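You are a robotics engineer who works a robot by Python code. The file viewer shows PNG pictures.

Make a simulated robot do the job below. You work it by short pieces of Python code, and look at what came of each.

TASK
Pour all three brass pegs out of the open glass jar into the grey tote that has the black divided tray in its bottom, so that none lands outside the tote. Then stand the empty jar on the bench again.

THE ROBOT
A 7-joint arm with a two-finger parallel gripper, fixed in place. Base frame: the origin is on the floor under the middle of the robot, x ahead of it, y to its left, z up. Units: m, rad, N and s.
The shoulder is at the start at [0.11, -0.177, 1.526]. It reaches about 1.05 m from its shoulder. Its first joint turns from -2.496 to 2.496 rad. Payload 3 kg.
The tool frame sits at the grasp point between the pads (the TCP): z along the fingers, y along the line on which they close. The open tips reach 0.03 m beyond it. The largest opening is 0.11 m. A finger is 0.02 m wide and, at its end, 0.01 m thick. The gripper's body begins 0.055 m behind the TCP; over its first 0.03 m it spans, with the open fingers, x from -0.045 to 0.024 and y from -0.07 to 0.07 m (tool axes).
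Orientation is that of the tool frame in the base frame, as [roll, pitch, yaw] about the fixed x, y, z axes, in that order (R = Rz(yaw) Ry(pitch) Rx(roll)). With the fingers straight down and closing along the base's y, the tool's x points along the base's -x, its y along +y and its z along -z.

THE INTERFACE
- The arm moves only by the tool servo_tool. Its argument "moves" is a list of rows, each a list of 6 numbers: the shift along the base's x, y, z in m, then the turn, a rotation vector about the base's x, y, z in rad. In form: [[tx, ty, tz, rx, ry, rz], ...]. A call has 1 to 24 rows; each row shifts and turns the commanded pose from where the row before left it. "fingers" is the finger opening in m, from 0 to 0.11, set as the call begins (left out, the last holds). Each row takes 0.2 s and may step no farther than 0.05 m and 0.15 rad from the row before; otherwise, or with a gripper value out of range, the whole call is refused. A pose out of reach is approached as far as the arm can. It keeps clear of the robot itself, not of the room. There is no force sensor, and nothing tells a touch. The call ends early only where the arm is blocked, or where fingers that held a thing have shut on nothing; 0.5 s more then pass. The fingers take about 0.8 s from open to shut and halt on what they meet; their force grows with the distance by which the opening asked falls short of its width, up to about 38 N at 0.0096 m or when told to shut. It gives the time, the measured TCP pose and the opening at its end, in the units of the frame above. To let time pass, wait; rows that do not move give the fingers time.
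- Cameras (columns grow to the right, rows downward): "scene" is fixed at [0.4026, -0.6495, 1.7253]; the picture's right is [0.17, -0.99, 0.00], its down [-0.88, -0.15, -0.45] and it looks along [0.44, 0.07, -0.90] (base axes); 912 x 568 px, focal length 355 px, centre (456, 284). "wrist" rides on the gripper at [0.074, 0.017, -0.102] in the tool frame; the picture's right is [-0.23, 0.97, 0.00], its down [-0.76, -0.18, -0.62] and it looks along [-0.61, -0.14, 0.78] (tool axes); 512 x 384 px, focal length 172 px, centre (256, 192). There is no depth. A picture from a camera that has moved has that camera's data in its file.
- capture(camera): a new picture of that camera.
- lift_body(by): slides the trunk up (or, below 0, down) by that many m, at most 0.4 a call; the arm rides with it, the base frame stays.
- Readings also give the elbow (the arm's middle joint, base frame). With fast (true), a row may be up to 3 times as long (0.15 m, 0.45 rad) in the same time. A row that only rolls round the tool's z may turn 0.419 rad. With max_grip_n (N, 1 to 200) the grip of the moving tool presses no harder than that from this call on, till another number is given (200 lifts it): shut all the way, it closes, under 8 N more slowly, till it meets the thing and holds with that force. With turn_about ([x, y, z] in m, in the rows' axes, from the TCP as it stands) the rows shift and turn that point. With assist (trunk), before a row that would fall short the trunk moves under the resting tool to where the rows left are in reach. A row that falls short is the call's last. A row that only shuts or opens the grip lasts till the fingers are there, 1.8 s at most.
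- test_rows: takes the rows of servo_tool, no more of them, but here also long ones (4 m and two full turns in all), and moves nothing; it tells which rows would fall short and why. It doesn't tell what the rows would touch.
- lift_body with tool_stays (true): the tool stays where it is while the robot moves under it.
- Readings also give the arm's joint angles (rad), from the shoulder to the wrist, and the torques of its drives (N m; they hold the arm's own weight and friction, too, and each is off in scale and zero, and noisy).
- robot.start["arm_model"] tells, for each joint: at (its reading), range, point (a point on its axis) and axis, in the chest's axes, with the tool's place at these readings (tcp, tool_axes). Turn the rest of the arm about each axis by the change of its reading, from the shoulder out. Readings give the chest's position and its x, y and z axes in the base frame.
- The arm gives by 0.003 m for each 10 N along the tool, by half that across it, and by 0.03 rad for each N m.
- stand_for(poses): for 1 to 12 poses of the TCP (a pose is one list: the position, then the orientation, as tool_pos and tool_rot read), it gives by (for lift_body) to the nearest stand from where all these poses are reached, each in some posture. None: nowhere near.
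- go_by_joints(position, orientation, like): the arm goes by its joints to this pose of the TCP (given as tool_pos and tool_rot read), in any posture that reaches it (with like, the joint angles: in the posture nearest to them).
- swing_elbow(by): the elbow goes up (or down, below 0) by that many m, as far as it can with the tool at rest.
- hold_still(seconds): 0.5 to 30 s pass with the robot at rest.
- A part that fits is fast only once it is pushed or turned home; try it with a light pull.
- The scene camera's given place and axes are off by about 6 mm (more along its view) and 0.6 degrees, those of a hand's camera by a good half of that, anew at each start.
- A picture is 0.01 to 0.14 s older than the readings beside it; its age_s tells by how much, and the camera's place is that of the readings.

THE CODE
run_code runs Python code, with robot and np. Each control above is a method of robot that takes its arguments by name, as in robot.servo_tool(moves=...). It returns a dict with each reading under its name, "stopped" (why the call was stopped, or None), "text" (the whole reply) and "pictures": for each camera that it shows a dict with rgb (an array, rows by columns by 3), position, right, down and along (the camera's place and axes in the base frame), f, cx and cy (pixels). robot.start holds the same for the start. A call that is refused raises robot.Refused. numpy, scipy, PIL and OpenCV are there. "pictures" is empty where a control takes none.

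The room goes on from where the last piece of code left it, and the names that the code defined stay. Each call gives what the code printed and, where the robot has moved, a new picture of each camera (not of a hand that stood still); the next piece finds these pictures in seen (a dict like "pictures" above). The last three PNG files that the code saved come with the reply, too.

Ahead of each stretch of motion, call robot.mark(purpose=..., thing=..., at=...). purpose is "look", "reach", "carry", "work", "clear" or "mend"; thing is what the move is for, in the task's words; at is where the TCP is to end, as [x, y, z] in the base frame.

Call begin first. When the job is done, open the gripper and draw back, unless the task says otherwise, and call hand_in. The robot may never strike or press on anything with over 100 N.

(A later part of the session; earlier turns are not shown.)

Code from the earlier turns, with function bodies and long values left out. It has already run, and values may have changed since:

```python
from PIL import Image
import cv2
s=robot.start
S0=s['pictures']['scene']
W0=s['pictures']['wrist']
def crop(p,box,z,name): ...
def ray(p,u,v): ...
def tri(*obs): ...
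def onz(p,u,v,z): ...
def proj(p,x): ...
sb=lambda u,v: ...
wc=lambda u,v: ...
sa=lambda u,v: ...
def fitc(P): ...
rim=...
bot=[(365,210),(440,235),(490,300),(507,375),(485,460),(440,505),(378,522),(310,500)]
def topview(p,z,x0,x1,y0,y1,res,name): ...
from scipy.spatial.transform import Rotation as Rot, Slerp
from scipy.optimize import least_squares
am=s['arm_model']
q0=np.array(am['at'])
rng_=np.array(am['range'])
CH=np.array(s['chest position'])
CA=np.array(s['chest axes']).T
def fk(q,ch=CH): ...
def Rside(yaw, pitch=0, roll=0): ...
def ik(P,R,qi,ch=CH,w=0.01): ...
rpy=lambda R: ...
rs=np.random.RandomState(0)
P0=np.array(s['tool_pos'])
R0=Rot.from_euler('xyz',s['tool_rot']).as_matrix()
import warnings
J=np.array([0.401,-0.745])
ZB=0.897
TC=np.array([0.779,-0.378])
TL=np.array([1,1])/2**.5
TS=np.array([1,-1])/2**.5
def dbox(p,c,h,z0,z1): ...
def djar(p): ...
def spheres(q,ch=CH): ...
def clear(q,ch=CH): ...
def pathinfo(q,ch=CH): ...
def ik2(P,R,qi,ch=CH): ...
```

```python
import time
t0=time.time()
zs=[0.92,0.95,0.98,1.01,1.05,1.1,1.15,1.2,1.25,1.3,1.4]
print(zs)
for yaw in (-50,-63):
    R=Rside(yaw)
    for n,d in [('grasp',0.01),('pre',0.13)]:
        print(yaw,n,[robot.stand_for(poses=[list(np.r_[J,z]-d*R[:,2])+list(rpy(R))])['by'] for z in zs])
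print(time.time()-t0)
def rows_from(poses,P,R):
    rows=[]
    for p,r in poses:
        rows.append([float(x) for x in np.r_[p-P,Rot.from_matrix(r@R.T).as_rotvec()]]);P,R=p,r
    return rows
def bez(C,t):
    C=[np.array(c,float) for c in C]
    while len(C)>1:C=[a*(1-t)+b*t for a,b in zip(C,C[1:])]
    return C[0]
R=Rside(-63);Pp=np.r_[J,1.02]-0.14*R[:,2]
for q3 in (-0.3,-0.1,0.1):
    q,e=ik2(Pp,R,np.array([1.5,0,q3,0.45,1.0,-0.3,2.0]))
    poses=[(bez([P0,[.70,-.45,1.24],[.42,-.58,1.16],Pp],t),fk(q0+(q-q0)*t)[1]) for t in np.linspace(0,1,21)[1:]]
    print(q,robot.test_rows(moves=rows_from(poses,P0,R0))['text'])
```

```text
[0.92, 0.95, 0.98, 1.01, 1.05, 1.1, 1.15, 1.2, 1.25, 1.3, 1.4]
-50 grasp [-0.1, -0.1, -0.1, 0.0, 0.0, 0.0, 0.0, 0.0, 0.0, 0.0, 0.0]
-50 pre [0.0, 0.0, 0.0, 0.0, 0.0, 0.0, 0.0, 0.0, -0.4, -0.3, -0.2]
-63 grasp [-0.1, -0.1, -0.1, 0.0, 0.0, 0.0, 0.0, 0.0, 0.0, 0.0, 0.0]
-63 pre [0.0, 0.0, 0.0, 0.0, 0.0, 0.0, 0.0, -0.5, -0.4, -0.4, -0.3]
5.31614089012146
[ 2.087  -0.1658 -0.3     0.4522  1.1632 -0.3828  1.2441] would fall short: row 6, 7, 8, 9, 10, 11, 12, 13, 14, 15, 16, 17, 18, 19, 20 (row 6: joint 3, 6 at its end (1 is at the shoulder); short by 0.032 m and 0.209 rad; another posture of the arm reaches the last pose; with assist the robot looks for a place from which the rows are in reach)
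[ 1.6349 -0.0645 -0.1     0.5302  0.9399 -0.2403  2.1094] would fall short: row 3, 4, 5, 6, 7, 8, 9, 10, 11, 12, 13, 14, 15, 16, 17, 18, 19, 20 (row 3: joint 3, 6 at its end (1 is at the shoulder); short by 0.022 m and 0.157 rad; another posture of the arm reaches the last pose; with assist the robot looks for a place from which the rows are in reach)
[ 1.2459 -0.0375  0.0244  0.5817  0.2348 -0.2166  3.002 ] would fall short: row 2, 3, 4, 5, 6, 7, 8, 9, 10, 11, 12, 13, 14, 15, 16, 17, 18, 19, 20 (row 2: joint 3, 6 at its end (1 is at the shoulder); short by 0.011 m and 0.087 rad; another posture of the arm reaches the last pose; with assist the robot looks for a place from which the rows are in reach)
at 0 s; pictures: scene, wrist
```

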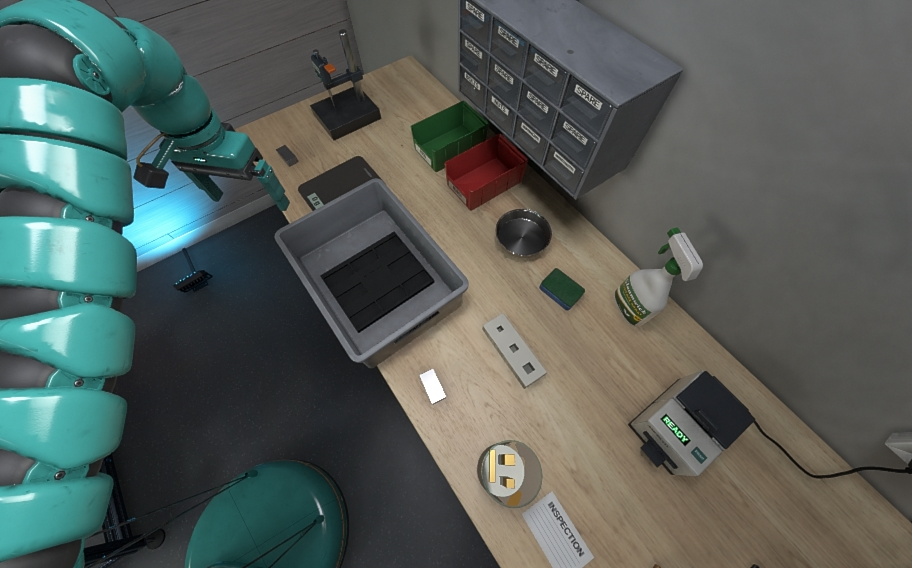

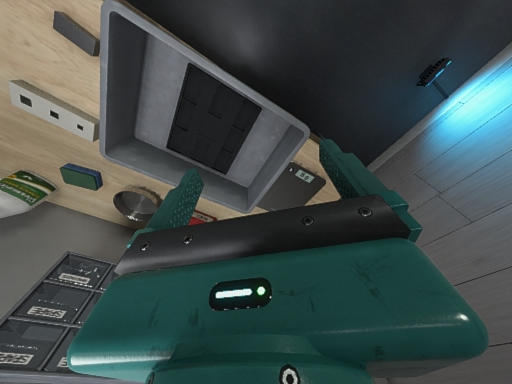

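```python
PT=np.array(am['point']);AX=np.array(am['axis']);NS=np.round(np.linalg.norm(AX,axis=1)).astype(int);U=AX/np.linalg.norm(AX,axis=1)[:,None]
SUB=[];d=U[0].copy();Lk=0.0652
for i in range(7):
    dirs=[]
    for k in range(NS[i]):
        d=Rot.from_rotvec(U[i]*q0[i]).apply(d);dirs.append(d)
    ps=[PT[i]]
    for k in range(NS[i]-2,-1,-1):ps.insert(0,ps[0]-Lk*dirs[k])
    for p in ps:SUB.append((i,p))
    print(i,d,ps[0])
print([ (np.round(np.linalg.norm(b[1]-a[1]),4)) for a,b in zip(SUB,SUB[1:])])
def rv(u,a):
    K=np.array([[0,-u[2],u[1]],[u[2],0,-u[0]],[-u[1],u[0],0]]);return np.eye(3)+np.sin(a)*K+(1-np.cos(a))*K@K
def fk(q,ch=CH):
    R=np.eye(3);t=np.zeros(3);pts=[];Rs=[rv(U[i],q[i]-q0[i]) for i in range(7)]
    for i,p in SUB:
        pts.append(R@p+t);t=t+R@(p-Rs[i]@p);R=R@Rs[i]
    return ch+CA@(R@np.array(am['tcp'])+t),CA@R@np.array(am['tool_axes']).T,ch+np.array(pts)@CA.T
def spheres(q,ch=CH):
    p,R,pts=fk(q,ch);S=[]
    for l,r in [((0,.06,.025),.012),((0,-.06,.025),.012),((0,.05,-.08),.04),((0,-.05,-.08),.04),((.08,.017,-.11),.025),((0,0,-.14),.05)]:S.append((p+R@np.array(l),r))
    for k,c in enumerate(pts):S.append((c,0.075 if k<10 else 0.055))
    return S
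for dz in (0,-0.1,-0.2,-0.3):
  ch=CH+[0,0,dz]
  for yaw in (-45,-63):
   R=Rside(yaw)
   for name,P,RR in [('hi',np.r_[J,1.10]-.14*R[:,2],R),('pre',np.r_[J,.99]-.12*R[:,2],R),('grasp',np.r_[J,.985]-.01*R[:,2],R),('lift',np.r_[J,1.15]-.01*R[:,2],R),('tote',[0.70,-0.46,1.13],Rside(-35))]:
    q,e=ik(np.array(P),RR,np.array([1.3,0,-0.1,0.4,0.8,-0.2,2.2]),ch)
    print(dz,yaw,name,q,round(e,4),fk(q,ch)[2][9])
```

```text
0 [ 0.0022 -0.002  -1.    ] [ 0.1067 -0.1742  0.0857]
1 [ 0.5601 -0.7493  0.3533] [ 0.1069 -0.1742  0.0007]
2 [0.9744 0.1347 0.1802] [ 0.2043 -0.3046 -0.0465]
3 [0.8691 0.2117 0.4471] [ 0.3252 -0.319  -0.0148]
4 [0.8691 0.2117 0.4471] [ 0.5639 -0.271   0.0762]
5 [ 0.0029 -0.0026 -1.    ] [ 0.6152 -0.2584  0.1027]
6 [ 0.0029 -0.0026 -1.    ] [ 0.7171 -0.2342 -0.0219]
[np.float64(0.085), np.float64(0.0652), np.float64(0.0652), np.float64(0.0651), np.float64(0.0652), np.float64(0.065), np.float64(0.0652), np.float64(0.0652), np.float64(0.0652), np.float64(0.0652), np.float64(0.0591), np.float64(0.0652), np.float64(0.0652), np.float64(0.06)]
0 -45 hi [ 1.5998 -0.0522 -0.0898  0.5458  1.0621 -0.3333  2.1085] 0.0001 [ 0.1377 -0.2799  1.0149]
0 -45 pre [ 1.4237 -0.0288  0.0572  0.4234  1.6353 -0.2085  1.6316] 0.0 [ 0.0992 -0.2843  0.9832]
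0 -45 grasp [ 1.3806  0.0683 -0.0451  0.3262  1.5754 -0.1915  1.4598] 0.0 [ 0.1675 -0.365   0.9966]
0 -45 lift [ 1.5275  0.0531 -0.2988  0.4746  0.6234 -0.3353  2.0812] 0.0 [ 0.2323 -0.3704  1.0684]
0 -45 tote [ 0.7753  0.0466 -0.4658  0.4132 -0.0419 -0.0992  2.2627] 0.0001 [ 0.362  -0.1711  1.0944]
0 -63 hi [ 1.2053 -0.0963 -0.3678  0.5771  0.4632 -0.2151  2.0305] 0.0001 [ 0.2404 -0.2014  1.0486]
0 -63 pre [ 1.3254 -0.0731 -0.1836  0.4503  1.2248 -0.1028  1.5581] 0.0 [ 0.1972 -0.218   0.9907]
0 -63 grasp [ 1.3675  0.0412 -0.1794  0.3391  1.5888 -0.0694  1.188 ] 0.0 [ 0.2262 -0.322   0.9996]
0 -63 lift [ 1.3563  0.0334 -0.3987  0.4847  0.185  -0.21    2.193 ] 0.0001 [ 0.2883 -0.3212  1.0839]
0 -63 tote [ 0.7753  0.0466 -0.4658  0.4132 -0.0419 -0.0992  2.2627] 0.0001 [ 0.362  -0.1711  1.0944]
-0.1 -45 hi [ 1.5625 -0.0239 -0.1889  0.6224  0.7688 -0.4348  2.373 ] 0.0002 [ 0.1663 -0.3166  0.9582]
-0.1 -45 pre [ 1.5762 -0.0389 -0.1133  0.5243  1.0373 -0.324   2.0563] 0.0001 [ 0.15   -0.2905  0.914 ]
-0.1 -45 grasp [ 1.5114  0.0494 -0.1994  0.4257  0.8973 -0.2718  1.9455] 0.0 [ 0.2051 -0.3627  0.9331]
-0.1 -45 lift [ 1.4577  0.0935 -0.3568  0.5345  0.3557 -0.4126  2.2916] 0.0001 [ 0.2555 -0.3961  1.0236]
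-0.1 -45 tote [ 0.6065  0.0954 -0.4638  0.4867 -0.4234 -0.1965  2.5915] 0.0001 [ 0.3858 -0.1721  1.039 ]
-0.1 -63 hi [ 1.0758 -0.0567 -0.069   0.6458  0.0046 -0.2712  3.002 ] 0.0405 [ 0.1777 -0.2634  0.9453]
-0.1 -63 pre [ 1.2636 -0.081  -0.364   0.5499  0.5041 -0.2063  1.9812] 0.0001 [ 0.247  -0.2176  0.9454]
-0.1 -63 grasp [ 1.4337  0.0192 -0.3529  0.4317  0.4946 -0.1564  1.9681] 0.0001 [ 0.2711 -0.3148  0.9516]
-0.1 -63 lift [ 1.2296  0.0848 -0.4226  0.5491 -0.1289 -0.299   2.4071] 0.0001 [ 0.3113 -0.3432  1.0364]
-0.1 -63 tote [ 0.6065  0.0954 -0.4638  0.4867 -0.4234 -0.1965  2.5915] 0.0001 [ 0.3858 -0.1721  1.039 ]
-0.2 -45 hi [ 1.6118  0.0672  0.1334  0.6458  0.9952 -0.3795  3.002 ] 0.0559 [ 0.0616 -0.3956  0.9103]
-0.2 -45 pre [ 1.5377 -0.0153 -0.2301  0.6026  0.7128 -0.4279  2.2953] 0.0002 [ 0.1847 -0.3218  0.8604]
-0.2 -45 grasp [ 1.5059  0.0633 -0.326   0.498   0.5177 -0.363   2.1585] 0.0001 [ 0.2416 -0.3779  0.8871]
-0.2 -45 lift [ 1.4052  0.1622 -0.3846  0.5692  0.1542 -0.4876  2.4532] 0.0001 [ 0.2734 -0.4305  0.9893]
-0.2 -45 tote [ 0.5074  0.1651 -0.4469  0.529  -0.5961 -0.2936  2.6844] 0.0001 [ 0.418  -0.1814  0.9947]
-0.2 -63 hi [ 1.0728  0.0059 -0.0708  0.6458 -0.0116 -0.2869  3.002 ] 0.2501 [ 0.2069 -0.3153  0.8719]
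-0.2 -63 pre [ 1.0521 -0.0366 -0.3848  0.6385  0.0552 -0.2907  2.3413] 0.0002 [ 0.2642 -0.2402  0.8857]
-0.2 -63 grasp [ 1.3087  0.0479 -0.4114  0.51    0.0586 -0.2402  2.2849] 0.0001 [ 0.2964 -0.3274  0.9014]
-0.2 -63 lift [ 1.1526  0.1619 -0.428   0.5853 -0.3522 -0.389   2.5035] 0.0001 [ 0.3353 -0.3738  1.0016]
-0.2 -63 tote [ 0.5074  0.1651 -0.4469  0.529  -0.5961 -0.2936  2.6844] 0.0001 [ 0.418  -0.1814  0.9947]
-0.3 -45 hi [ 1.6441  0.1648 -0.0692  0.6458  0.8809 -0.5348  3.002 ] 0.1263 [ 0.1074 -0.4672  0.8793]
-0.3 -45 pre [ 1.5309  0.0602  0.0413  0.6458  0.8117 -0.4153  2.9293] 0.0016 [ 0.1054 -0.3928  0.8019]
-0.3 -45 grasp [ 1.4347  0.1149 -0.3677  0.5499  0.2805 -0.4393  2.3547] 0.0001 [ 0.2621 -0.4077  0.845 ]
-0.3 -45 lift [ 1.4066  0.2494 -0.4164  0.5722 -0.0177 -0.5501  2.5667] 0.0001 [ 0.2858 -0.4638  0.9687]
-0.3 -45 tote [ 0.4802  0.2498 -0.4333  0.5373 -0.7223 -0.3781  2.7271] 0.0001 [ 0.4506 -0.1963  0.964 ]
-0.3 -63 hi [ 0.9342  0.1165 -0.121   0.6458 -0.3409 -0.3697  3.002 ] 0.3934 [ 0.2893 -0.3635  0.8437]
-0.3 -63 pre [ 1.0732  0.0202 -0.0752  0.6458 -0.0273 -0.3219  3.002 ] 0.165 [ 0.2141 -0.326   0.7795]
-0.3 -63 grasp [ 1.1958  0.1093 -0.425   0.5654 -0.2131 -0.3313  2.4511] 0.0001 [ 0.3196 -0.3534  0.8574]
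-0.3 -63 lift [ 1.1424  0.2555 -0.4381  0.5869 -0.539  -0.4636  2.552 ] 0.0001 [ 0.3544 -0.4043  0.9808]
-0.3 -63 tote [ 0.4802  0.2498 -0.4333  0.5373 -0.7223 -0.3781  2.7271] 0.0001 [ 0.4506 -0.1963  0.964 ]
at 0 s; pictures: none, as the robot has not moved
```

```python
for qq in ([1.1,0.3,0,0.05,0,0.05,0],[1.1,0.2,0,0.2,0,0.05,0],[1.1,0.1,0,0.2,0,0.2,0],[1.38,0.068,-0.045,0.326,1.575,-0.19,1.46],[1.38,0.068,-0.045,0.326,1.575,-0.19,0]):
    p,r,_=fk(np.array(qq));print(p,np.linalg.norm(p-[.11,-.177,1.526]),robot.stand_for(poses=[list(p)+list(rpy(r))])['by'])
for yaw in (-45,-55):
  R=Rside(yaw)
  for q3 in (-0.45,-0.3,-0.1):
    Ph=np.r_[J,1.10]-.16*R[:,2]
    q,e=ik2(Ph,R,np.array([1.5,0,q3,0.45,1.0,-0.3,2.0]))
    print(yaw,q,round(e,4),pathinfo(q))
    poses=[fk(q0+(q-q0)*t)[:2] for t in np.linspace(0,1,15)[1:]]
    poses+=[(np.r_[J,.985]-.12*R[:,2],R),(np.r_[J,.985]-.01*R[:,2],R),(np.r_[J,1.15]-.01*R[:,2],R),(np.array([.70,-.46,1.15]),Rside(-35)),(np.array([.70,-.46,1.12]),Rside(-35,0,-135))]
    print(robot.test_rows(moves=rows_from(poses,P0,R0))['text'])
```

```text
[ 0.4669 -0.8809  0.9287] 0.989748065537121 -0.2
[ 0.4526 -0.8529  1.0129] 0.9151993207343841 -0.2
[ 0.3961 -0.7418  0.9237] 0.8738515068353173 -0.1
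[ 0.3933 -0.7382  0.9839] 0.8300743662185278 -0.1
[ 0.3933 -0.7382  0.984 ] 0.8300440131520007 -0.1
-45 [ 1.7722 -0.0949 -0.45    0.5669  0.6954 -0.5076  1.739 ] 0.0 (np.float64(0.17742934174328842), np.float64(0.7634615031652283), array([0.1561, 0.1935, 0.0656]))
every row is in reach
-45 [ 1.7319 -0.0827 -0.3     0.5627  0.8801 -0.4474  1.897 ] 0.0 (np.float64(0.19787519450289712), np.float64(0.7906436086091924), array([0.1431, 0.1888, 0.0611]))
every row is in reach
-45 [ 1.6534 -0.0685 -0.1     0.5585  1.0866 -0.3549  2.0844] 0.0 (np.float64(0.23246441836877196), np.float64(0.8506794289975148), array([0.14  , 0.178 , 0.0515]))
every row is in reach
-55 [ 1.447  -0.1166 -0.45    0.5921  0.6336 -0.3674  1.7724] 0.0 (np.float64(0.1879800036918613), np.float64(0.8160088487389043), array([0.143 , 0.1914, 0.0626]))
every row is in reach
-55 [ 1.424  -0.1102 -0.3     0.5893  0.7201 -0.3141  1.9818] 0.0 (np.float64(0.20951025003779508), np.float64(0.8274121372797242), array([0.1279, 0.1803, 0.0547]))
every row is in reach
-55 [ 1.3777 -0.1028 -0.1     0.5868  0.7628 -0.2383  2.3021] 0.0 (np.float64(0.24738987424882086), np.float64(0.8787258552419798), array([0.1066, 0.1622, 0.0358]))
every row is in reach
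at 0 s; pictures: scene, wrist
```

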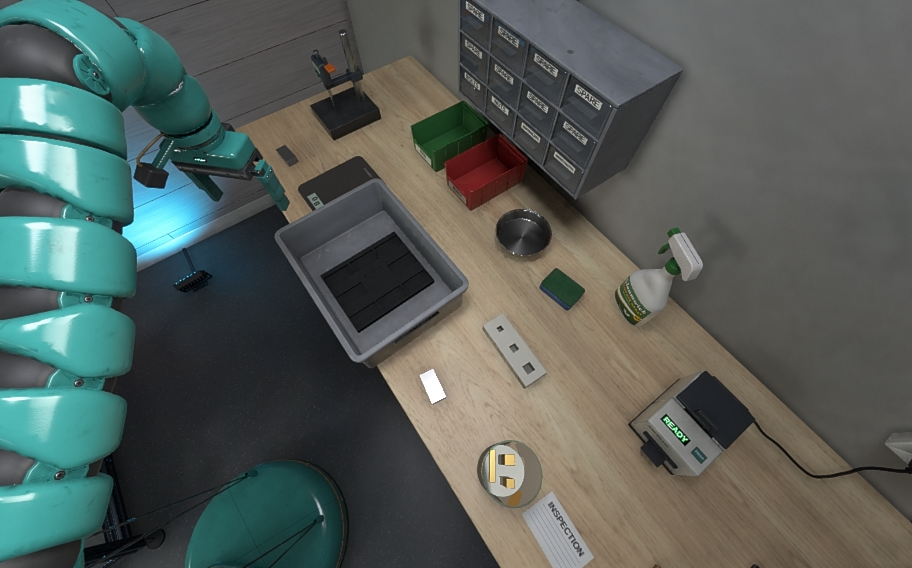

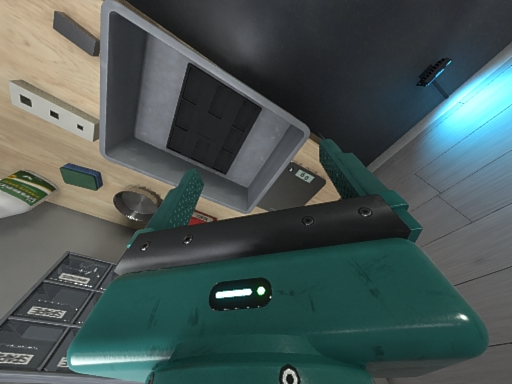

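```python
YAW=-48;RG=Rside(YAW);AZ=RG[:,2]
Ppre=np.r_[J,1.0]-.145*AZ
qh,e1=ik2(np.r_[J,1.09]-.18*AZ,RG,np.array([1.5,0,-0.42,0.45,1.0,-0.3,2.0]))
qp,e2=ik2(Ppre,RG,np.array([1.5,0,-0.25,0.45,1.0,-0.3,2.0]))
print(qh,e1,qp,e2)
ts=np.linspace(0,1,300);QQ=[bez([q0,q0+(qh-q0)*0.5,qh,qp],t) for t in ts];FF=[fk(q)[:2] for q in QQ]
st=np.array(rows_from(FF[1:],*FF[0]));c=np.r_[0,np.cumsum(np.maximum(np.linalg.norm(st[:,:3],axis=1)/.05,np.linalg.norm(st[:,3:],axis=1)/.15))]
print(c[-1],np.linalg.norm(st[:,:3],axis=1).sum())
w=np.ones(24);w[0]=.7;w[-1]=.55;w[-2]=.85;u=np.cumsum(w)/w.sum()
off=P0-FF[0][0];offr=Rot.from_matrix(R0@FF[0][1].T).as_rotvec()
poses=[]
for x in u:
    t=np.interp(x*c[-1],c,ts);q=bez([q0,q0+(qh-q0)*0.5,qh,qp],t);p,r,_=fk(q)
    poses.append((p+off*(1-x),Rot.from_rotvec(offr*(1-x)).as_matrix()@r));print(poses[-1][0],r[:,2],clear(q))
rows1=rows_from(poses,P0,R0);a=np.array(rows1);print(np.linalg.norm(a[:,:3],axis=1).max(),np.linalg.norm(a[:,3:],axis=1).max())
print(robot.test_rows(moves=rows1)['text'])
```

```text
[ 1.7276 -0.1204 -0.42    0.5806  0.7626 -0.4781  1.7412] 6.058884847862711e-11 [ 1.7996 -0.0864 -0.25    0.4634  1.0936 -0.3655  1.5603] 1.90075163530246e-12
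25.304431284052622 0.8113371653558443
[ 0.7296 -0.2402  1.2735] [ 0.0414  0.0873 -0.9953] [0.213  0.336  0.4345]
[ 0.7385 -0.2442  1.2687] [ 0.1046  0.2036 -0.9735] [0.201  0.324  0.4137]
[ 0.7461 -0.252   1.2669] [ 0.1738  0.3069 -0.9358] [0.1926 0.3156 0.3954]
[ 0.7522 -0.2636  1.2671] [ 0.2482  0.3949 -0.8846] [0.187  0.31   0.3743]
[ 0.7565 -0.2791  1.2685] [ 0.3268  0.4659 -0.8223] [0.1835 0.3065 0.3559]
[ 0.7587 -0.2982  1.2704] [ 0.4082  0.5186 -0.7513] [0.1814 0.3044 0.3374]
[ 0.7584 -0.3208  1.2721] [ 0.4908  0.5523 -0.6739] [0.1801 0.3031 0.3181]
[ 0.7553 -0.3463  1.273 ] [ 0.573   0.5664 -0.5924] [0.1792 0.3022 0.3001]
[ 0.7491 -0.3743  1.2725] [ 0.6529  0.561  -0.509 ] [0.178  0.301  0.2787]
[ 0.7394 -0.4043  1.2704] [ 0.7287  0.5364 -0.4258] [0.1762 0.2992 0.2601]
[ 0.726  -0.4355  1.2662] [ 0.7985  0.4934 -0.3447] [0.1734 0.2897 0.2449]
[ 0.7087 -0.4673  1.2598] [ 0.8606  0.4333 -0.2677] [0.1692 0.2734 0.2299]
[ 0.6873 -0.4988  1.2508] [ 0.9131  0.3573 -0.1963] [0.1636 0.2594 0.2062]
[ 0.6619 -0.5293  1.2393] [ 0.9545  0.2675 -0.1319] [0.1553 0.2485 0.1798]
[ 0.6324 -0.558   1.2252] [ 0.9832  0.1659 -0.0759] [0.1469 0.241  0.1566]
[ 0.5991 -0.5839  1.2086] [ 0.9981  0.055  -0.0291] [0.1371 0.2376 0.13  ]
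[ 0.5621 -0.6062  1.1897] [ 0.998  -0.0626  0.0077] [0.1341 0.2227 0.1084]
[ 0.522  -0.6241  1.1686] [ 0.9823 -0.184   0.0342] [0.1398 0.204  0.0874]
[ 0.4792 -0.6369  1.1456] [ 0.9506 -0.3063  0.0503] [0.1533 0.1847 0.0703]
[ 0.4346 -0.6439  1.1208] [ 0.9028 -0.4263  0.0563] [0.1725 0.1672 0.0542]
[ 0.3892 -0.6449  1.0938] [ 0.8395 -0.5408  0.0528] [0.1945 0.1534 0.0357]
[ 0.345  -0.6403  1.0626] [ 0.7621 -0.6462  0.0399] [0.2118 0.1433 0.0267]
[ 0.3145 -0.6355  1.028 ] [ 0.6962 -0.7176  0.0201] [0.224  0.1182 0.0608]
[ 0.304  -0.6372  1.    ] [ 0.6691 -0.7432 -0.    ] [0.2306 0.0919 0.0722]
0.054305615470100356 0.16433487732993973
every row is in reach
at 0 s; pictures: scene, wrist
```

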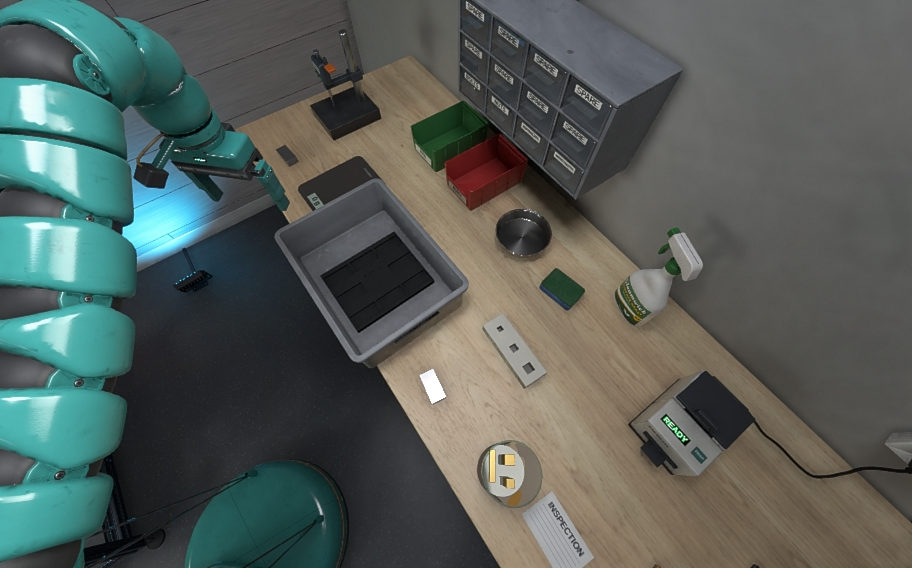

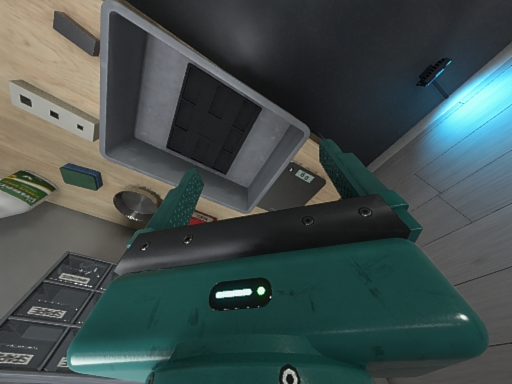

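```python
Ph=np.r_[J,1.10]-.16*AZ
qh,e1=ik2(Ph,RG,np.array([1.5,0,-0.42,0.45,1.0,-0.3,2.0]))
QQ=[q0+(qh-q0)*t for t in ts];FF=[fk(q)[:2] for q in QQ]
st=np.array(rows_from(FF[1:],*FF[0]));c=np.r_[0,np.cumsum(np.maximum(np.linalg.norm(st[:,:3],axis=1)/.05,np.linalg.norm(st[:,3:],axis=1)/.15))]
print(qh,c[-1],pathinfo(qh))
cend=min(c[-1],23.4)
poses=[]
for x in np.arange(1,25)/24:
    t=np.interp(x*cend,c,ts);q=q0+(qh-q0)*t;p,r,_=fk(q)
    poses.append((p+off*(1-x),Rot.from_rotvec(offr*(1-x)).as_matrix()@r))
rows1=rows_from(poses,P0,R0);a=np.array(rows1);m1,m2=np.linalg.norm(a[:,:3],axis=1).max(),np.linalg.norm(a[:,3:],axis=1).max();print(m1,m2,poses[-1])
tx=robot.test_rows(moves=rows1)['text'];print(tx)
def state(r):
    global P,R,Q,last
    last=r;P=np.array(r['tool_pos']);R=Rot.from_euler('xyz',r['tool_rot']).as_matrix();Q=np.array(r['joint angles']);print(r['text'],r['stopped'])
if 'every row' in tx and m1<.05 and m2<.15 and pathinfo(qh)[2].min()>0.055:
    robot.mark(purpose='reach',thing='open glass jar',at=[float(x) for x in poses[-1][0]])
    state(robot.servo_tool(moves=rows1,fingers=0.11));PC,RC=poses[-1]
```

```text
[ 1.6743 -0.1016 -0.42    0.5761  0.7178 -0.4585  1.7797] 24.936895462931588 (np.float64(0.1846975706816367), np.float64(0.7776130505162245), array([0.1538, 0.193 , 0.0631]))
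0.04760435599031077 0.14626317486128343 (array([ 0.3644, -0.6408,  1.1258]), array([[ 0.0567, -0.6054,  0.7939],
       [ 0.1262, -0.7845, -0.6072],
       [ 0.9904,  0.1346,  0.0319]]))
every row is in reach
t: 5.3
tool_pos: [0.3637, -0.6404, 1.1305]
tool_rot: [1.38, -1.435, 1.104]
finger_gap: 0.1099
joint angles: [1.634, -0.059, -0.517, 0.553, 0.564, -0.508, 1.592]
joint torques: [0.58, 8.36, -5.73, 3.62, 1.73, -0.06, -0.02]
elbow: [0.2603, -0.2937, 1.0901]
joints allow a turn about the tool's z of: [1.571, -6.283]
trunk travel left (down, up): [-0.833, 0.057]
chest position: [0.0018, -0.0028, 1.441]
chest axes: [[1.0, 0.0001, -0.0006], [-0.0001, 1.0, 0.002], [0.0006, -0.002, 1.0]] None
at 5 s; pictures: scene, wrist
```

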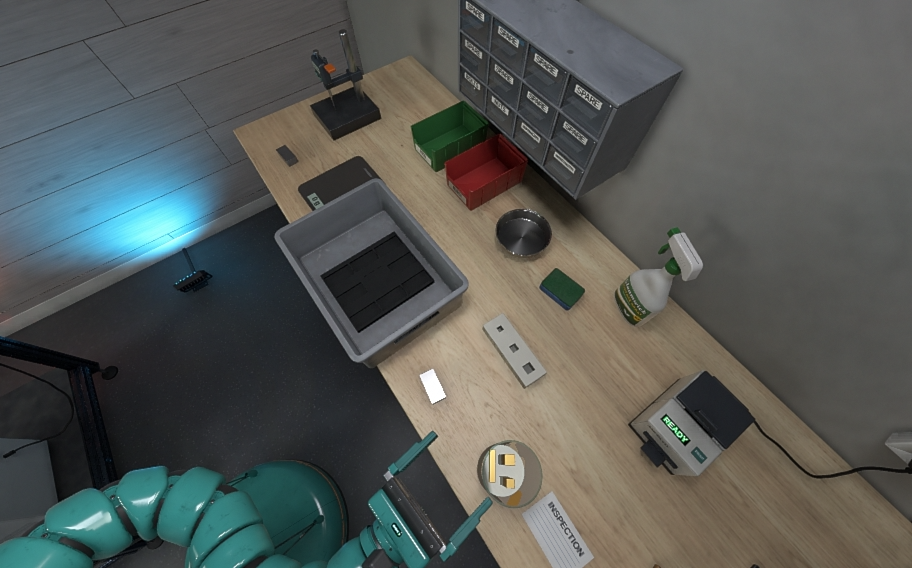

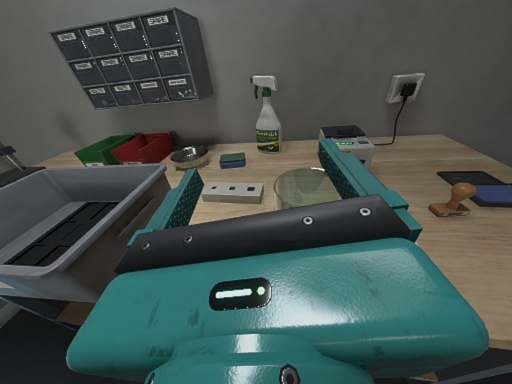

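```python
S1=seen['scene'];W1=seen['wrist'];P1,R1=P.copy(),R.copy()
def over(p,box,z,name,curves=(),pts=()):
    im=Image.fromarray(p['rgb']).crop(box);im=np.array(im.resize((im.width*z,im.height*z),Image.BICUBIC))
    for cu in curves:
        for x in cu:
            u=(proj(p,x)-box[:2])*z;cv2.circle(im,(int(u[0]),int(u[1])),1,(255,0,0),-1)
    for x in pts:
        u=(proj(p,x)-box[:2])*z;cv2.circle(im,(int(u[0]),int(u[1])),3,(255,255,0),-1)
    Image.fromarray(im).save(name)
circ=lambda c,r,z:[np.array([c[0]+r*np.cos(a),c[1]+r*np.sin(a),z]) for a in np.linspace(0,2*np.pi,72)]
tips=lambda P,R,g=.055:[P+R@np.array([x,y,.03]) for x in(-.01,.01) for y in(-g,g)]
over(S1,(370,415,560,568),6,'a.png',[],tips(P,R))
over(W1,(170,125,370,225),6,'b.png',[circ(J,.0505,1.055)],tips(P,R))
print(fk(Q,np.array(last['chest position']))[0],P)
```

```text
[ 0.3615 -0.6383  1.1334] [ 0.3637 -0.6404  1.1305]
at 5 s; pictures: a.png, b.png
```

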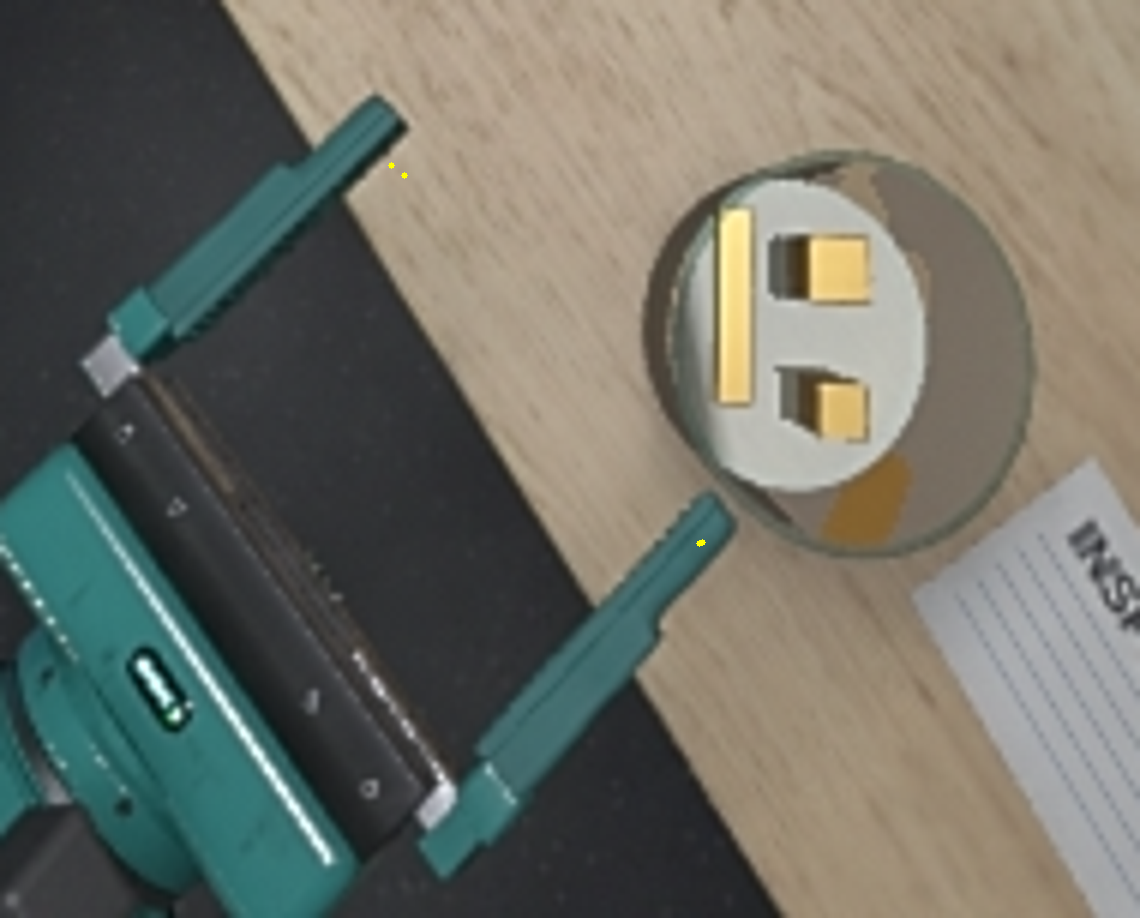

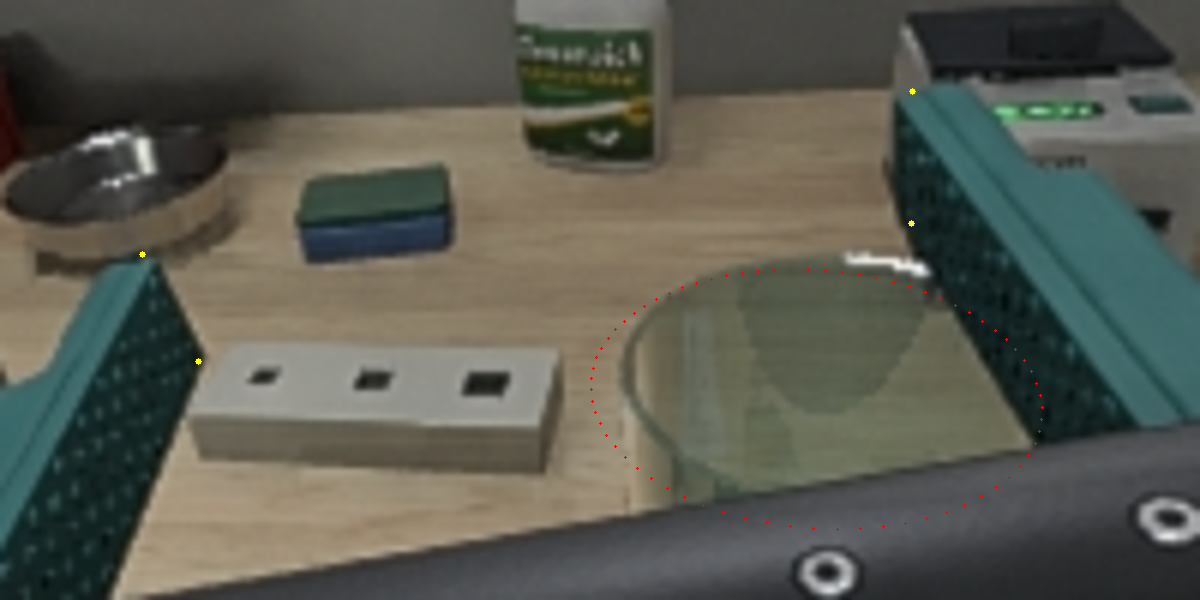

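```python
def adj(p,x,Rt=np.eye(3)):
    q=dict(p);M=Rot.from_rotvec(Rt@x[3:6]).as_matrix();q['position']=p['position']+Rt@x[:3]
    for k in('right','down','along'):q[k]=M@p[k]
    return q
w1=lambda u,v:('W1',170+u/6,125+v/6);s1=lambda u,v:('S',370+u/6,415+v/6)
sb=lambda u,v:('S',260+u/4,150+v/4);wc=lambda u,v:('W0',u/4,v/4);sg=lambda u,v:('S',400+u/6,280+v/6)
ties=[[sb(394,731),wc(757,250)],[sb(243,502),wc(1048,433)],[sb(537,326),wc(904,699)],[sb(699,527),wc(665,591)],
 [sg(771,528),wc(103,402),w1(486,383)],[sg(685,407),wc(217,458),w1(373,380)],[sg(602,292),wc(320,509),w1(263,376)],
 [sg(879,555),wc(48,415),w1(559,349)],[sg(752,640),wc(35,323),w1(549,427)],[sg(620,201),wc(374,566),w1(234,343)],[sg(501,276),wc(380,497),w1(190,415)],
 [sb(385,838),wc(432,22)],[sb(68,343),wc(1230,520)],[sb(470,120),wc(993,845)],[sb(825,540),wc(410,620)]]
tw=[1]*11+[.3]*4
known=[(P1+R1@np.array([.01,-.055,.03]),[s1(398,113),w1(150,254)]),(P1+R1@np.array([-.01,-.055,.03]),[s1(409,126),w1(204,358)]),(P1+R1@np.array([.01,.055,.03]),[s1(706,490),w1(897,94)])]
rimobs=[('S',*sa(*q)) for q in rim]+[w1(*q) for q in [(620,372),(634,326),(675,288),(740,262),(820,252),(900,258),(633,425),(668,466)]]
WR={'W0':(W0,R0),'W1':(W1,R1)}
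def cams(x):
    C={'S':adj(S0,x[:6])}
    for k,(w,r) in WR.items():C[k]=adj(w,x[6:12],r)
    return C
def res(x):
    C=cams(x);r=list(x[:3]/.006)+list(x[3:6]/.009)+list(x[6:9]/.003)+list(x[9:12]/.005)
    for i,t in enumerate(ties):
        for c,u,v in t:r+=list((proj(C[c],x[16+3*i:19+3*i])-[u,v])/.7*tw[i])
    for X,t in known:
        for c,u,v in t:r+=list((proj(C[c],X)-[u,v])/.8)
    for c,u,v in rimobs:
        X=onz(C[c],u,v,x[15]);r.append((np.linalg.norm(X[:2]-x[12:14])-x[14])/.001)
    return np.array(r)
C=cams(np.zeros(12))
x0=np.r_[np.zeros(12),J,.05,1.055,np.concatenate([tri(*[(C[c],u,v) for c,u,v in t])[0] for t in ties])]
so=least_squares(res,x0,x_scale=.01);X=so.x;sd=np.sqrt(np.diag(np.linalg.inv(so.jac.T@so.jac)))
print(X[:12],'\njar',X[12:16],sd[12:16],so.cost,len(so.fun));print(X[16:].reshape(-1,3));print(np.round(so.fun,1))
C=cams(X)
for z in(.89,.9,.91):print(fitc([onz(C['S'],*sa(*q),z) for q in bot]))
# bench: foot of the gauge block's near corner
c0=X[16:].reshape(-1,3)[8]
for z in (.885,.89,.895,.9,.905):print(z,(proj(C['W1'],[c0[0],c0[1],z])-[170,125])*6,proj(C['W0'],[c0[0],c0[1],z])*4)
```

```text
[-0.0105  0.0001  0.0026 -0.0004  0.0012  0.0017  0.0017  0.0021 -0.0029
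  0.0052 -0.0021  0.0058] 
jar [ 0.3897 -0.744   0.0503  1.0643] [0.0007 0.001  0.0004 0.0011] 15.656436545750617 118
[[ 0.6243 -0.3703  0.9048]
 [ 0.7531 -0.232   0.9139]
 [ 0.9182 -0.3867  0.9165]
 [ 0.7899 -0.5262  0.9115]
 [ 0.6016 -0.778   0.93  ]
 [ 0.6426 -0.7419  0.9292]
 [ 0.6834 -0.705   0.9297]
 [ 0.599  -0.8187  0.9294]
 [ 0.5604 -0.7774  0.9266]
 [ 0.7251 -0.7077  0.9254]
 [ 0.6861 -0.6658  0.9243]
 [ 0.5395 -0.4206  1.0153]
 [ 0.795  -0.1433  1.0135]
 [ 1.0097 -0.3326  1.0078]
 [ 0.7405 -0.6129  1.0187]]
[-1.8  0.   0.4 -0.   0.1  0.2  0.6  0.7 -1.   1.  -0.4  1.2  0.1 -0.1
  0.  -0.1 -0.3  0.5 -0.1  0.5  0.  -0.1 -0.  -0.1  0.4 -1.  -0.  -1.2
 -0.2  0.3  0.   0.2  0.1 -0.2 -0.2  0.2  0.1  0.2  0.2 -0.2 -0.3  0.1
  0.1  0.   0.4 -0.3 -0.1 -0.1 -0.1  0.1  0.1  0.1  1.3  0.4 -0.1 -0.2
 -1.7  0.6 -0.4 -0.3 -0.3  0.4  0.4  0.5  0.2 -0.4 -0.2 -0.2 -0.1  0.4
  0.3 -0.4  0.1 -0.3 -0.   0.  -0.   0.  -0.   0.1  0.   0.2  0.  -0.1
 -0.  -0.1  0.6  1.2 -0.4  0.1  0.7  0.8 -0.2  0.1 -0.4 -0.5  0.3 -0.1
 -0.8  0.1 -0.3  0.1  0.3 -0.   0.  -0.9 -0.8  0.3  0.1 -1.  -0.6 -0.4
  0.1  0.4  0.4  0.4  0.7  1.9]
(array([ 0.3895, -0.7467]), np.float64(0.04793151947016591), np.float64(0.00047241945208274794))
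(array([ 0.3896, -0.7456]), np.float64(0.047359509326523254), np.float64(0.0004667816437831443))
(array([ 0.3896, -0.7444]), np.float64(0.046787499182866656), np.float64(0.0004611438354696004))
0.885 [549.3393 500.6136] [111.3797 314.5736]
0.89 [548.4616 492.4903] [102.7881 315.4471]
0.895 [547.5724 484.2614] [ 94.0339 316.3372]
0.9 [546.6716 475.9249] [ 85.1125 317.2442]
0.905 [545.7589 467.4785] [ 76.019  318.1687]
at 5 s; pictures: none, as the robot has not moved
```

```python
J=np.array([0.3897,-0.7443]);ZB=0.90;ZG=0.985
YAW=-50;RG=Rside(YAW);AZ=RG[:,2]
def handclear(p,r):
    S=[(p+r@np.array(l),rr) for l,rr in [((0,.061,.025),.008),((0,-.061,.025),.008),((0,.05,-.08),.04),((0,-.05,-.08),.04),((0,0,-.08),.04)]]
    return min(djar(c)-rr for c,rr in S)
def ease(n,a=.25):
    t=(np.arange(n)+.5)/n;w=np.minimum(1,np.minimum(t,1-t)/a+.15);return np.cumsum(w)/w.sum()
def slerp(Ra,Rb,t):return Rot.from_rotvec(Rot.from_matrix(Rb@Ra.T).as_rotvec()*min(1,max(0,t))).as_matrix()@Ra
Pe=np.r_[J,ZG]-.085*AZ
CP=[P,np.r_[J,1.09]-.17*AZ,np.r_[J,ZG+.005]-.16*AZ,Pe]
poses=[(bez(CP,t),slerp(R,RG,t*1.5)) for t in ease(10)]
for p,r in poses:print(p,round(handclear(p,r),3))
rows=rows_from(poses,P,R);tx=robot.test_rows(moves=rows)['text'];print(tx)
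if 'every row' in tx and min(handclear(*x) for x in poses)>0.02:
    robot.mark(purpose='reach',thing='open glass jar',at=[float(x) for x in Pe])
    state(robot.servo_tool(moves=rows));print(P-Pe,Rot.from_matrix(R@RG.T).as_rotvec())
```

```text
[ 0.3535 -0.6372  1.125 ] 0.068
[ 0.3349 -0.6317  1.1114] 0.063
[ 0.3166 -0.6271  1.0903] 0.062
[ 0.3051 -0.626   1.0674] 0.067
[ 0.3001 -0.6284  1.0444] 0.072
[ 0.3009 -0.6345  1.0231] 0.071
[ 0.3071 -0.6446  1.0049] 0.063
[ 0.318  -0.6587  0.9918] 0.048
[ 0.3291 -0.6721  0.9861] 0.034
[ 0.3351 -0.6792  0.985 ] 0.028
every row is in reach
t: 8.3
tool_pos: [0.3334, -0.6786, 0.9817]
tool_rot: [0.785, -1.567, 1.49]
finger_gap: 0.1099
joint angles: [2.047, -0.089, -0.433, 0.394, 0.813, -0.401, 1.285]
joint torques: [0.19, 6.37, -9.02, 4.18, 1.51, -0.32, -0.11]
elbow: [0.2471, -0.2956, 1.0344]
joints allow a turn about the tool's z of: [1.92, -4.538]
trunk travel left (down, up): [-0.833, 0.057]
chest position: [0.0019, -0.0029, 1.441]
chest axes: [[1.0, 0.0, -0.0007], [0.0, 1.0, 0.0021], [0.0007, -0.0021, 1.0]] None
[-0.0017  0.0006 -0.0033] [-0.0038  0.0003  0.0061]
at 8 s; pictures: scene, wrist
```

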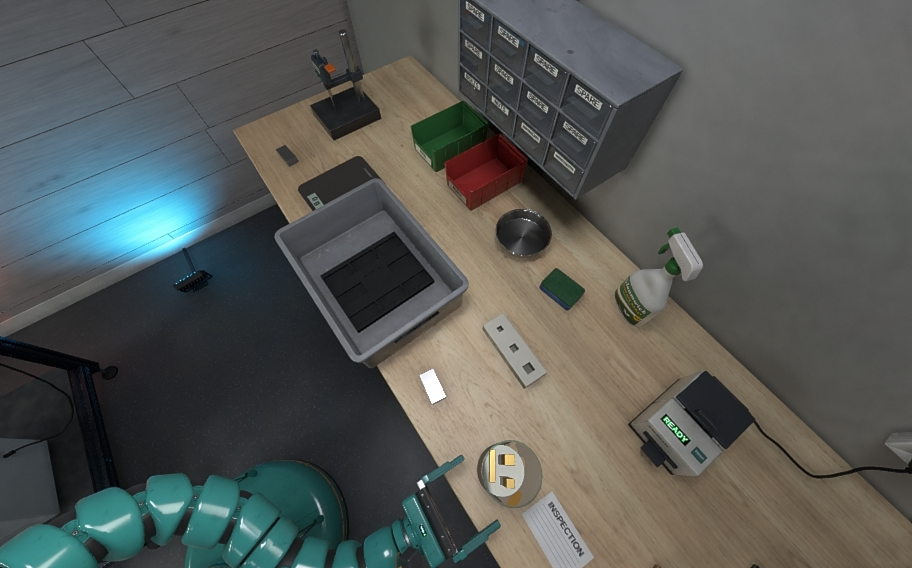

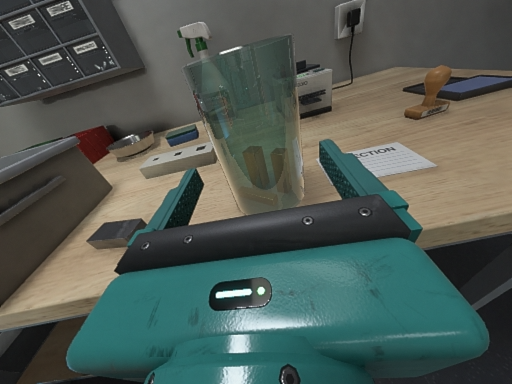

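```python
S2=adj(seen['scene'],X[:6]);W2=adj(seen['wrist'],X[6:12],R);P2,R2=P.copy(),R.copy()
over(S2,(390,420,560,568),6,'a.png',[circ(J,.05,1.06),circ(J,.05,.9)],tips(P,R))
over(W2,(160,20,360,230),5,'b.png',[circ(J,.05,z) for z in(1.06,1.02,.98,.94,.9)],tips(P,R))
print(R.T@(np.r_[J,P[2]]-P))
```

```text
[-0.0002 -0.0004  0.0865]
at 8 s; pictures: a.png, b.png
```

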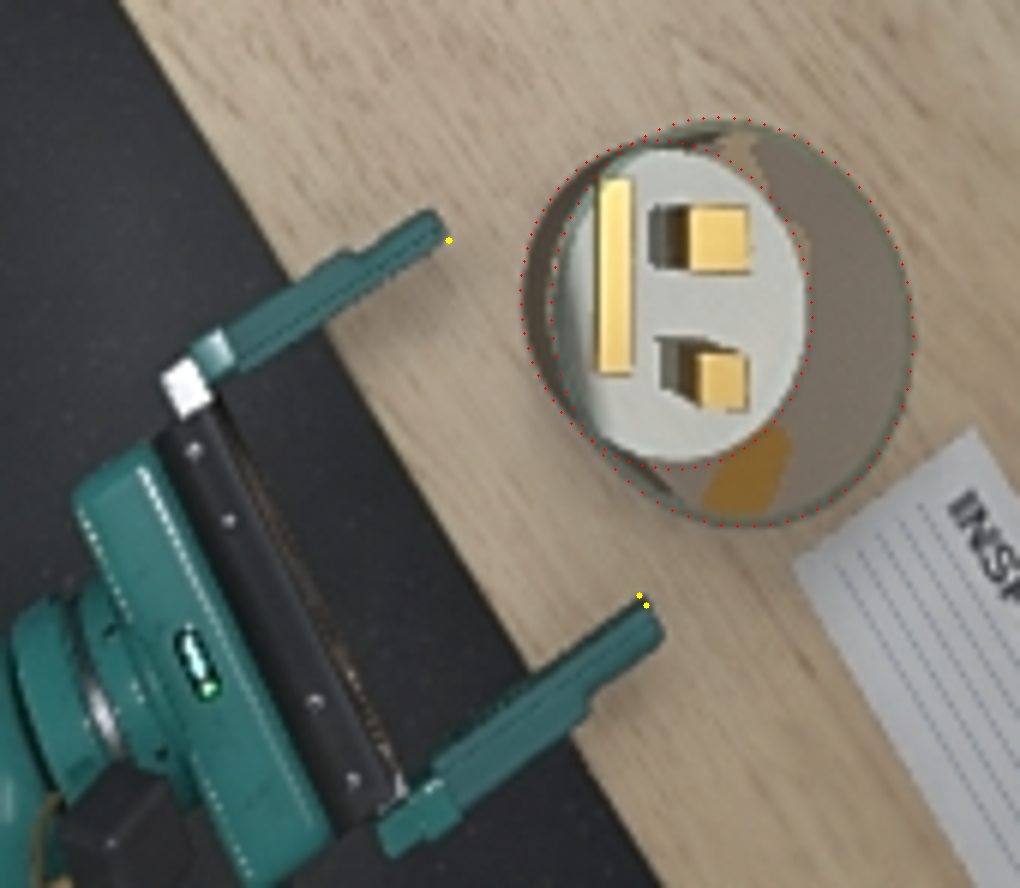

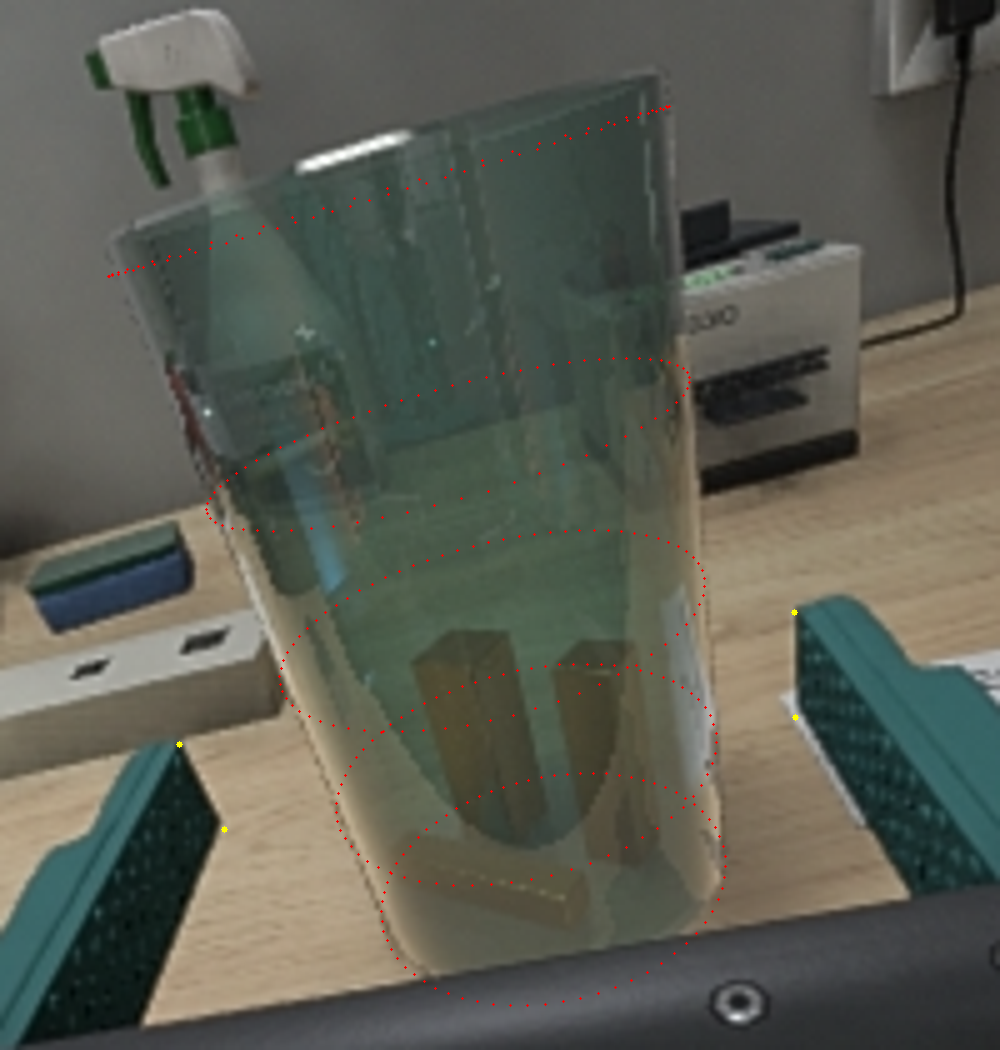

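```python
Pg=np.r_[J,P[2]]-.009*AZ
poses=[(P+(Pg-P)*t,R) for t in ease(7,.35)]
rows=rows_from(poses,P,R);tx=robot.test_rows(moves=rows)['text'];print(tx)
if 'every row' in tx:
    robot.mark(purpose='reach',thing='open glass jar',at=[float(x) for x in Pg])
    state(robot.servo_tool(moves=rows));e=R.T@(np.r_[J,P[2]]-P);print(e)
    if abs(e[1])<0.003 and last['stopped'] is None:
        state(robot.servo_tool(moves=[[0]*6],fingers=0.0))
```

```text
every row is in reach
t: 10.2
tool_pos: [0.3874, -0.737, 0.9827]
tool_rot: [0.432, -1.569, 1.845]
finger_gap: 0.1099
joint angles: [2.056, -0.021, -0.443, 0.298, 0.864, -0.309, 1.194]
joint torques: [0.9, 7.33, -11.64, 5.06, 1.24, -0.41, -0.02]
elbow: [0.2471, -0.3454, 1.0401]
joints allow a turn about the tool's z of: [1.92, -4.363]
trunk travel left (down, up): [-0.833, 0.057]
chest position: [0.0005, -0.0033, 1.4395]
chest axes: [[1.0, 0.0, -0.0007], [0.0, 1.0, 0.0024], [0.0007, -0.0024, 1.0]] None
[-0.     0.003  0.007]
t: 11.3
tool_pos: [0.3845, -0.7368, 0.9826]
tool_rot: [-0.446, -1.569, 2.721]
finger_gap: 0.0993
joint angles: [2.056, -0.021, -0.443, 0.3, 0.862, -0.309, 1.197]
joint torques: [-0.22, 5.93, -10.73, 0.47, 1.13, -1.13, -0.14]
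elbow: [0.2471, -0.3454, 1.0401]
joints allow a turn about the tool's z of: [1.92, -4.363]
trunk travel left (down, up): [-0.833, 0.057]
chest position: [0.0003, -0.0032, 1.4395]
chest axes: [[1.0, -0.0001, -0.0005], [0.0001, 1.0, 0.0024], [0.0005, -0.0024, 1.0]] None
at 11 s; pictures: scene, wrist
```

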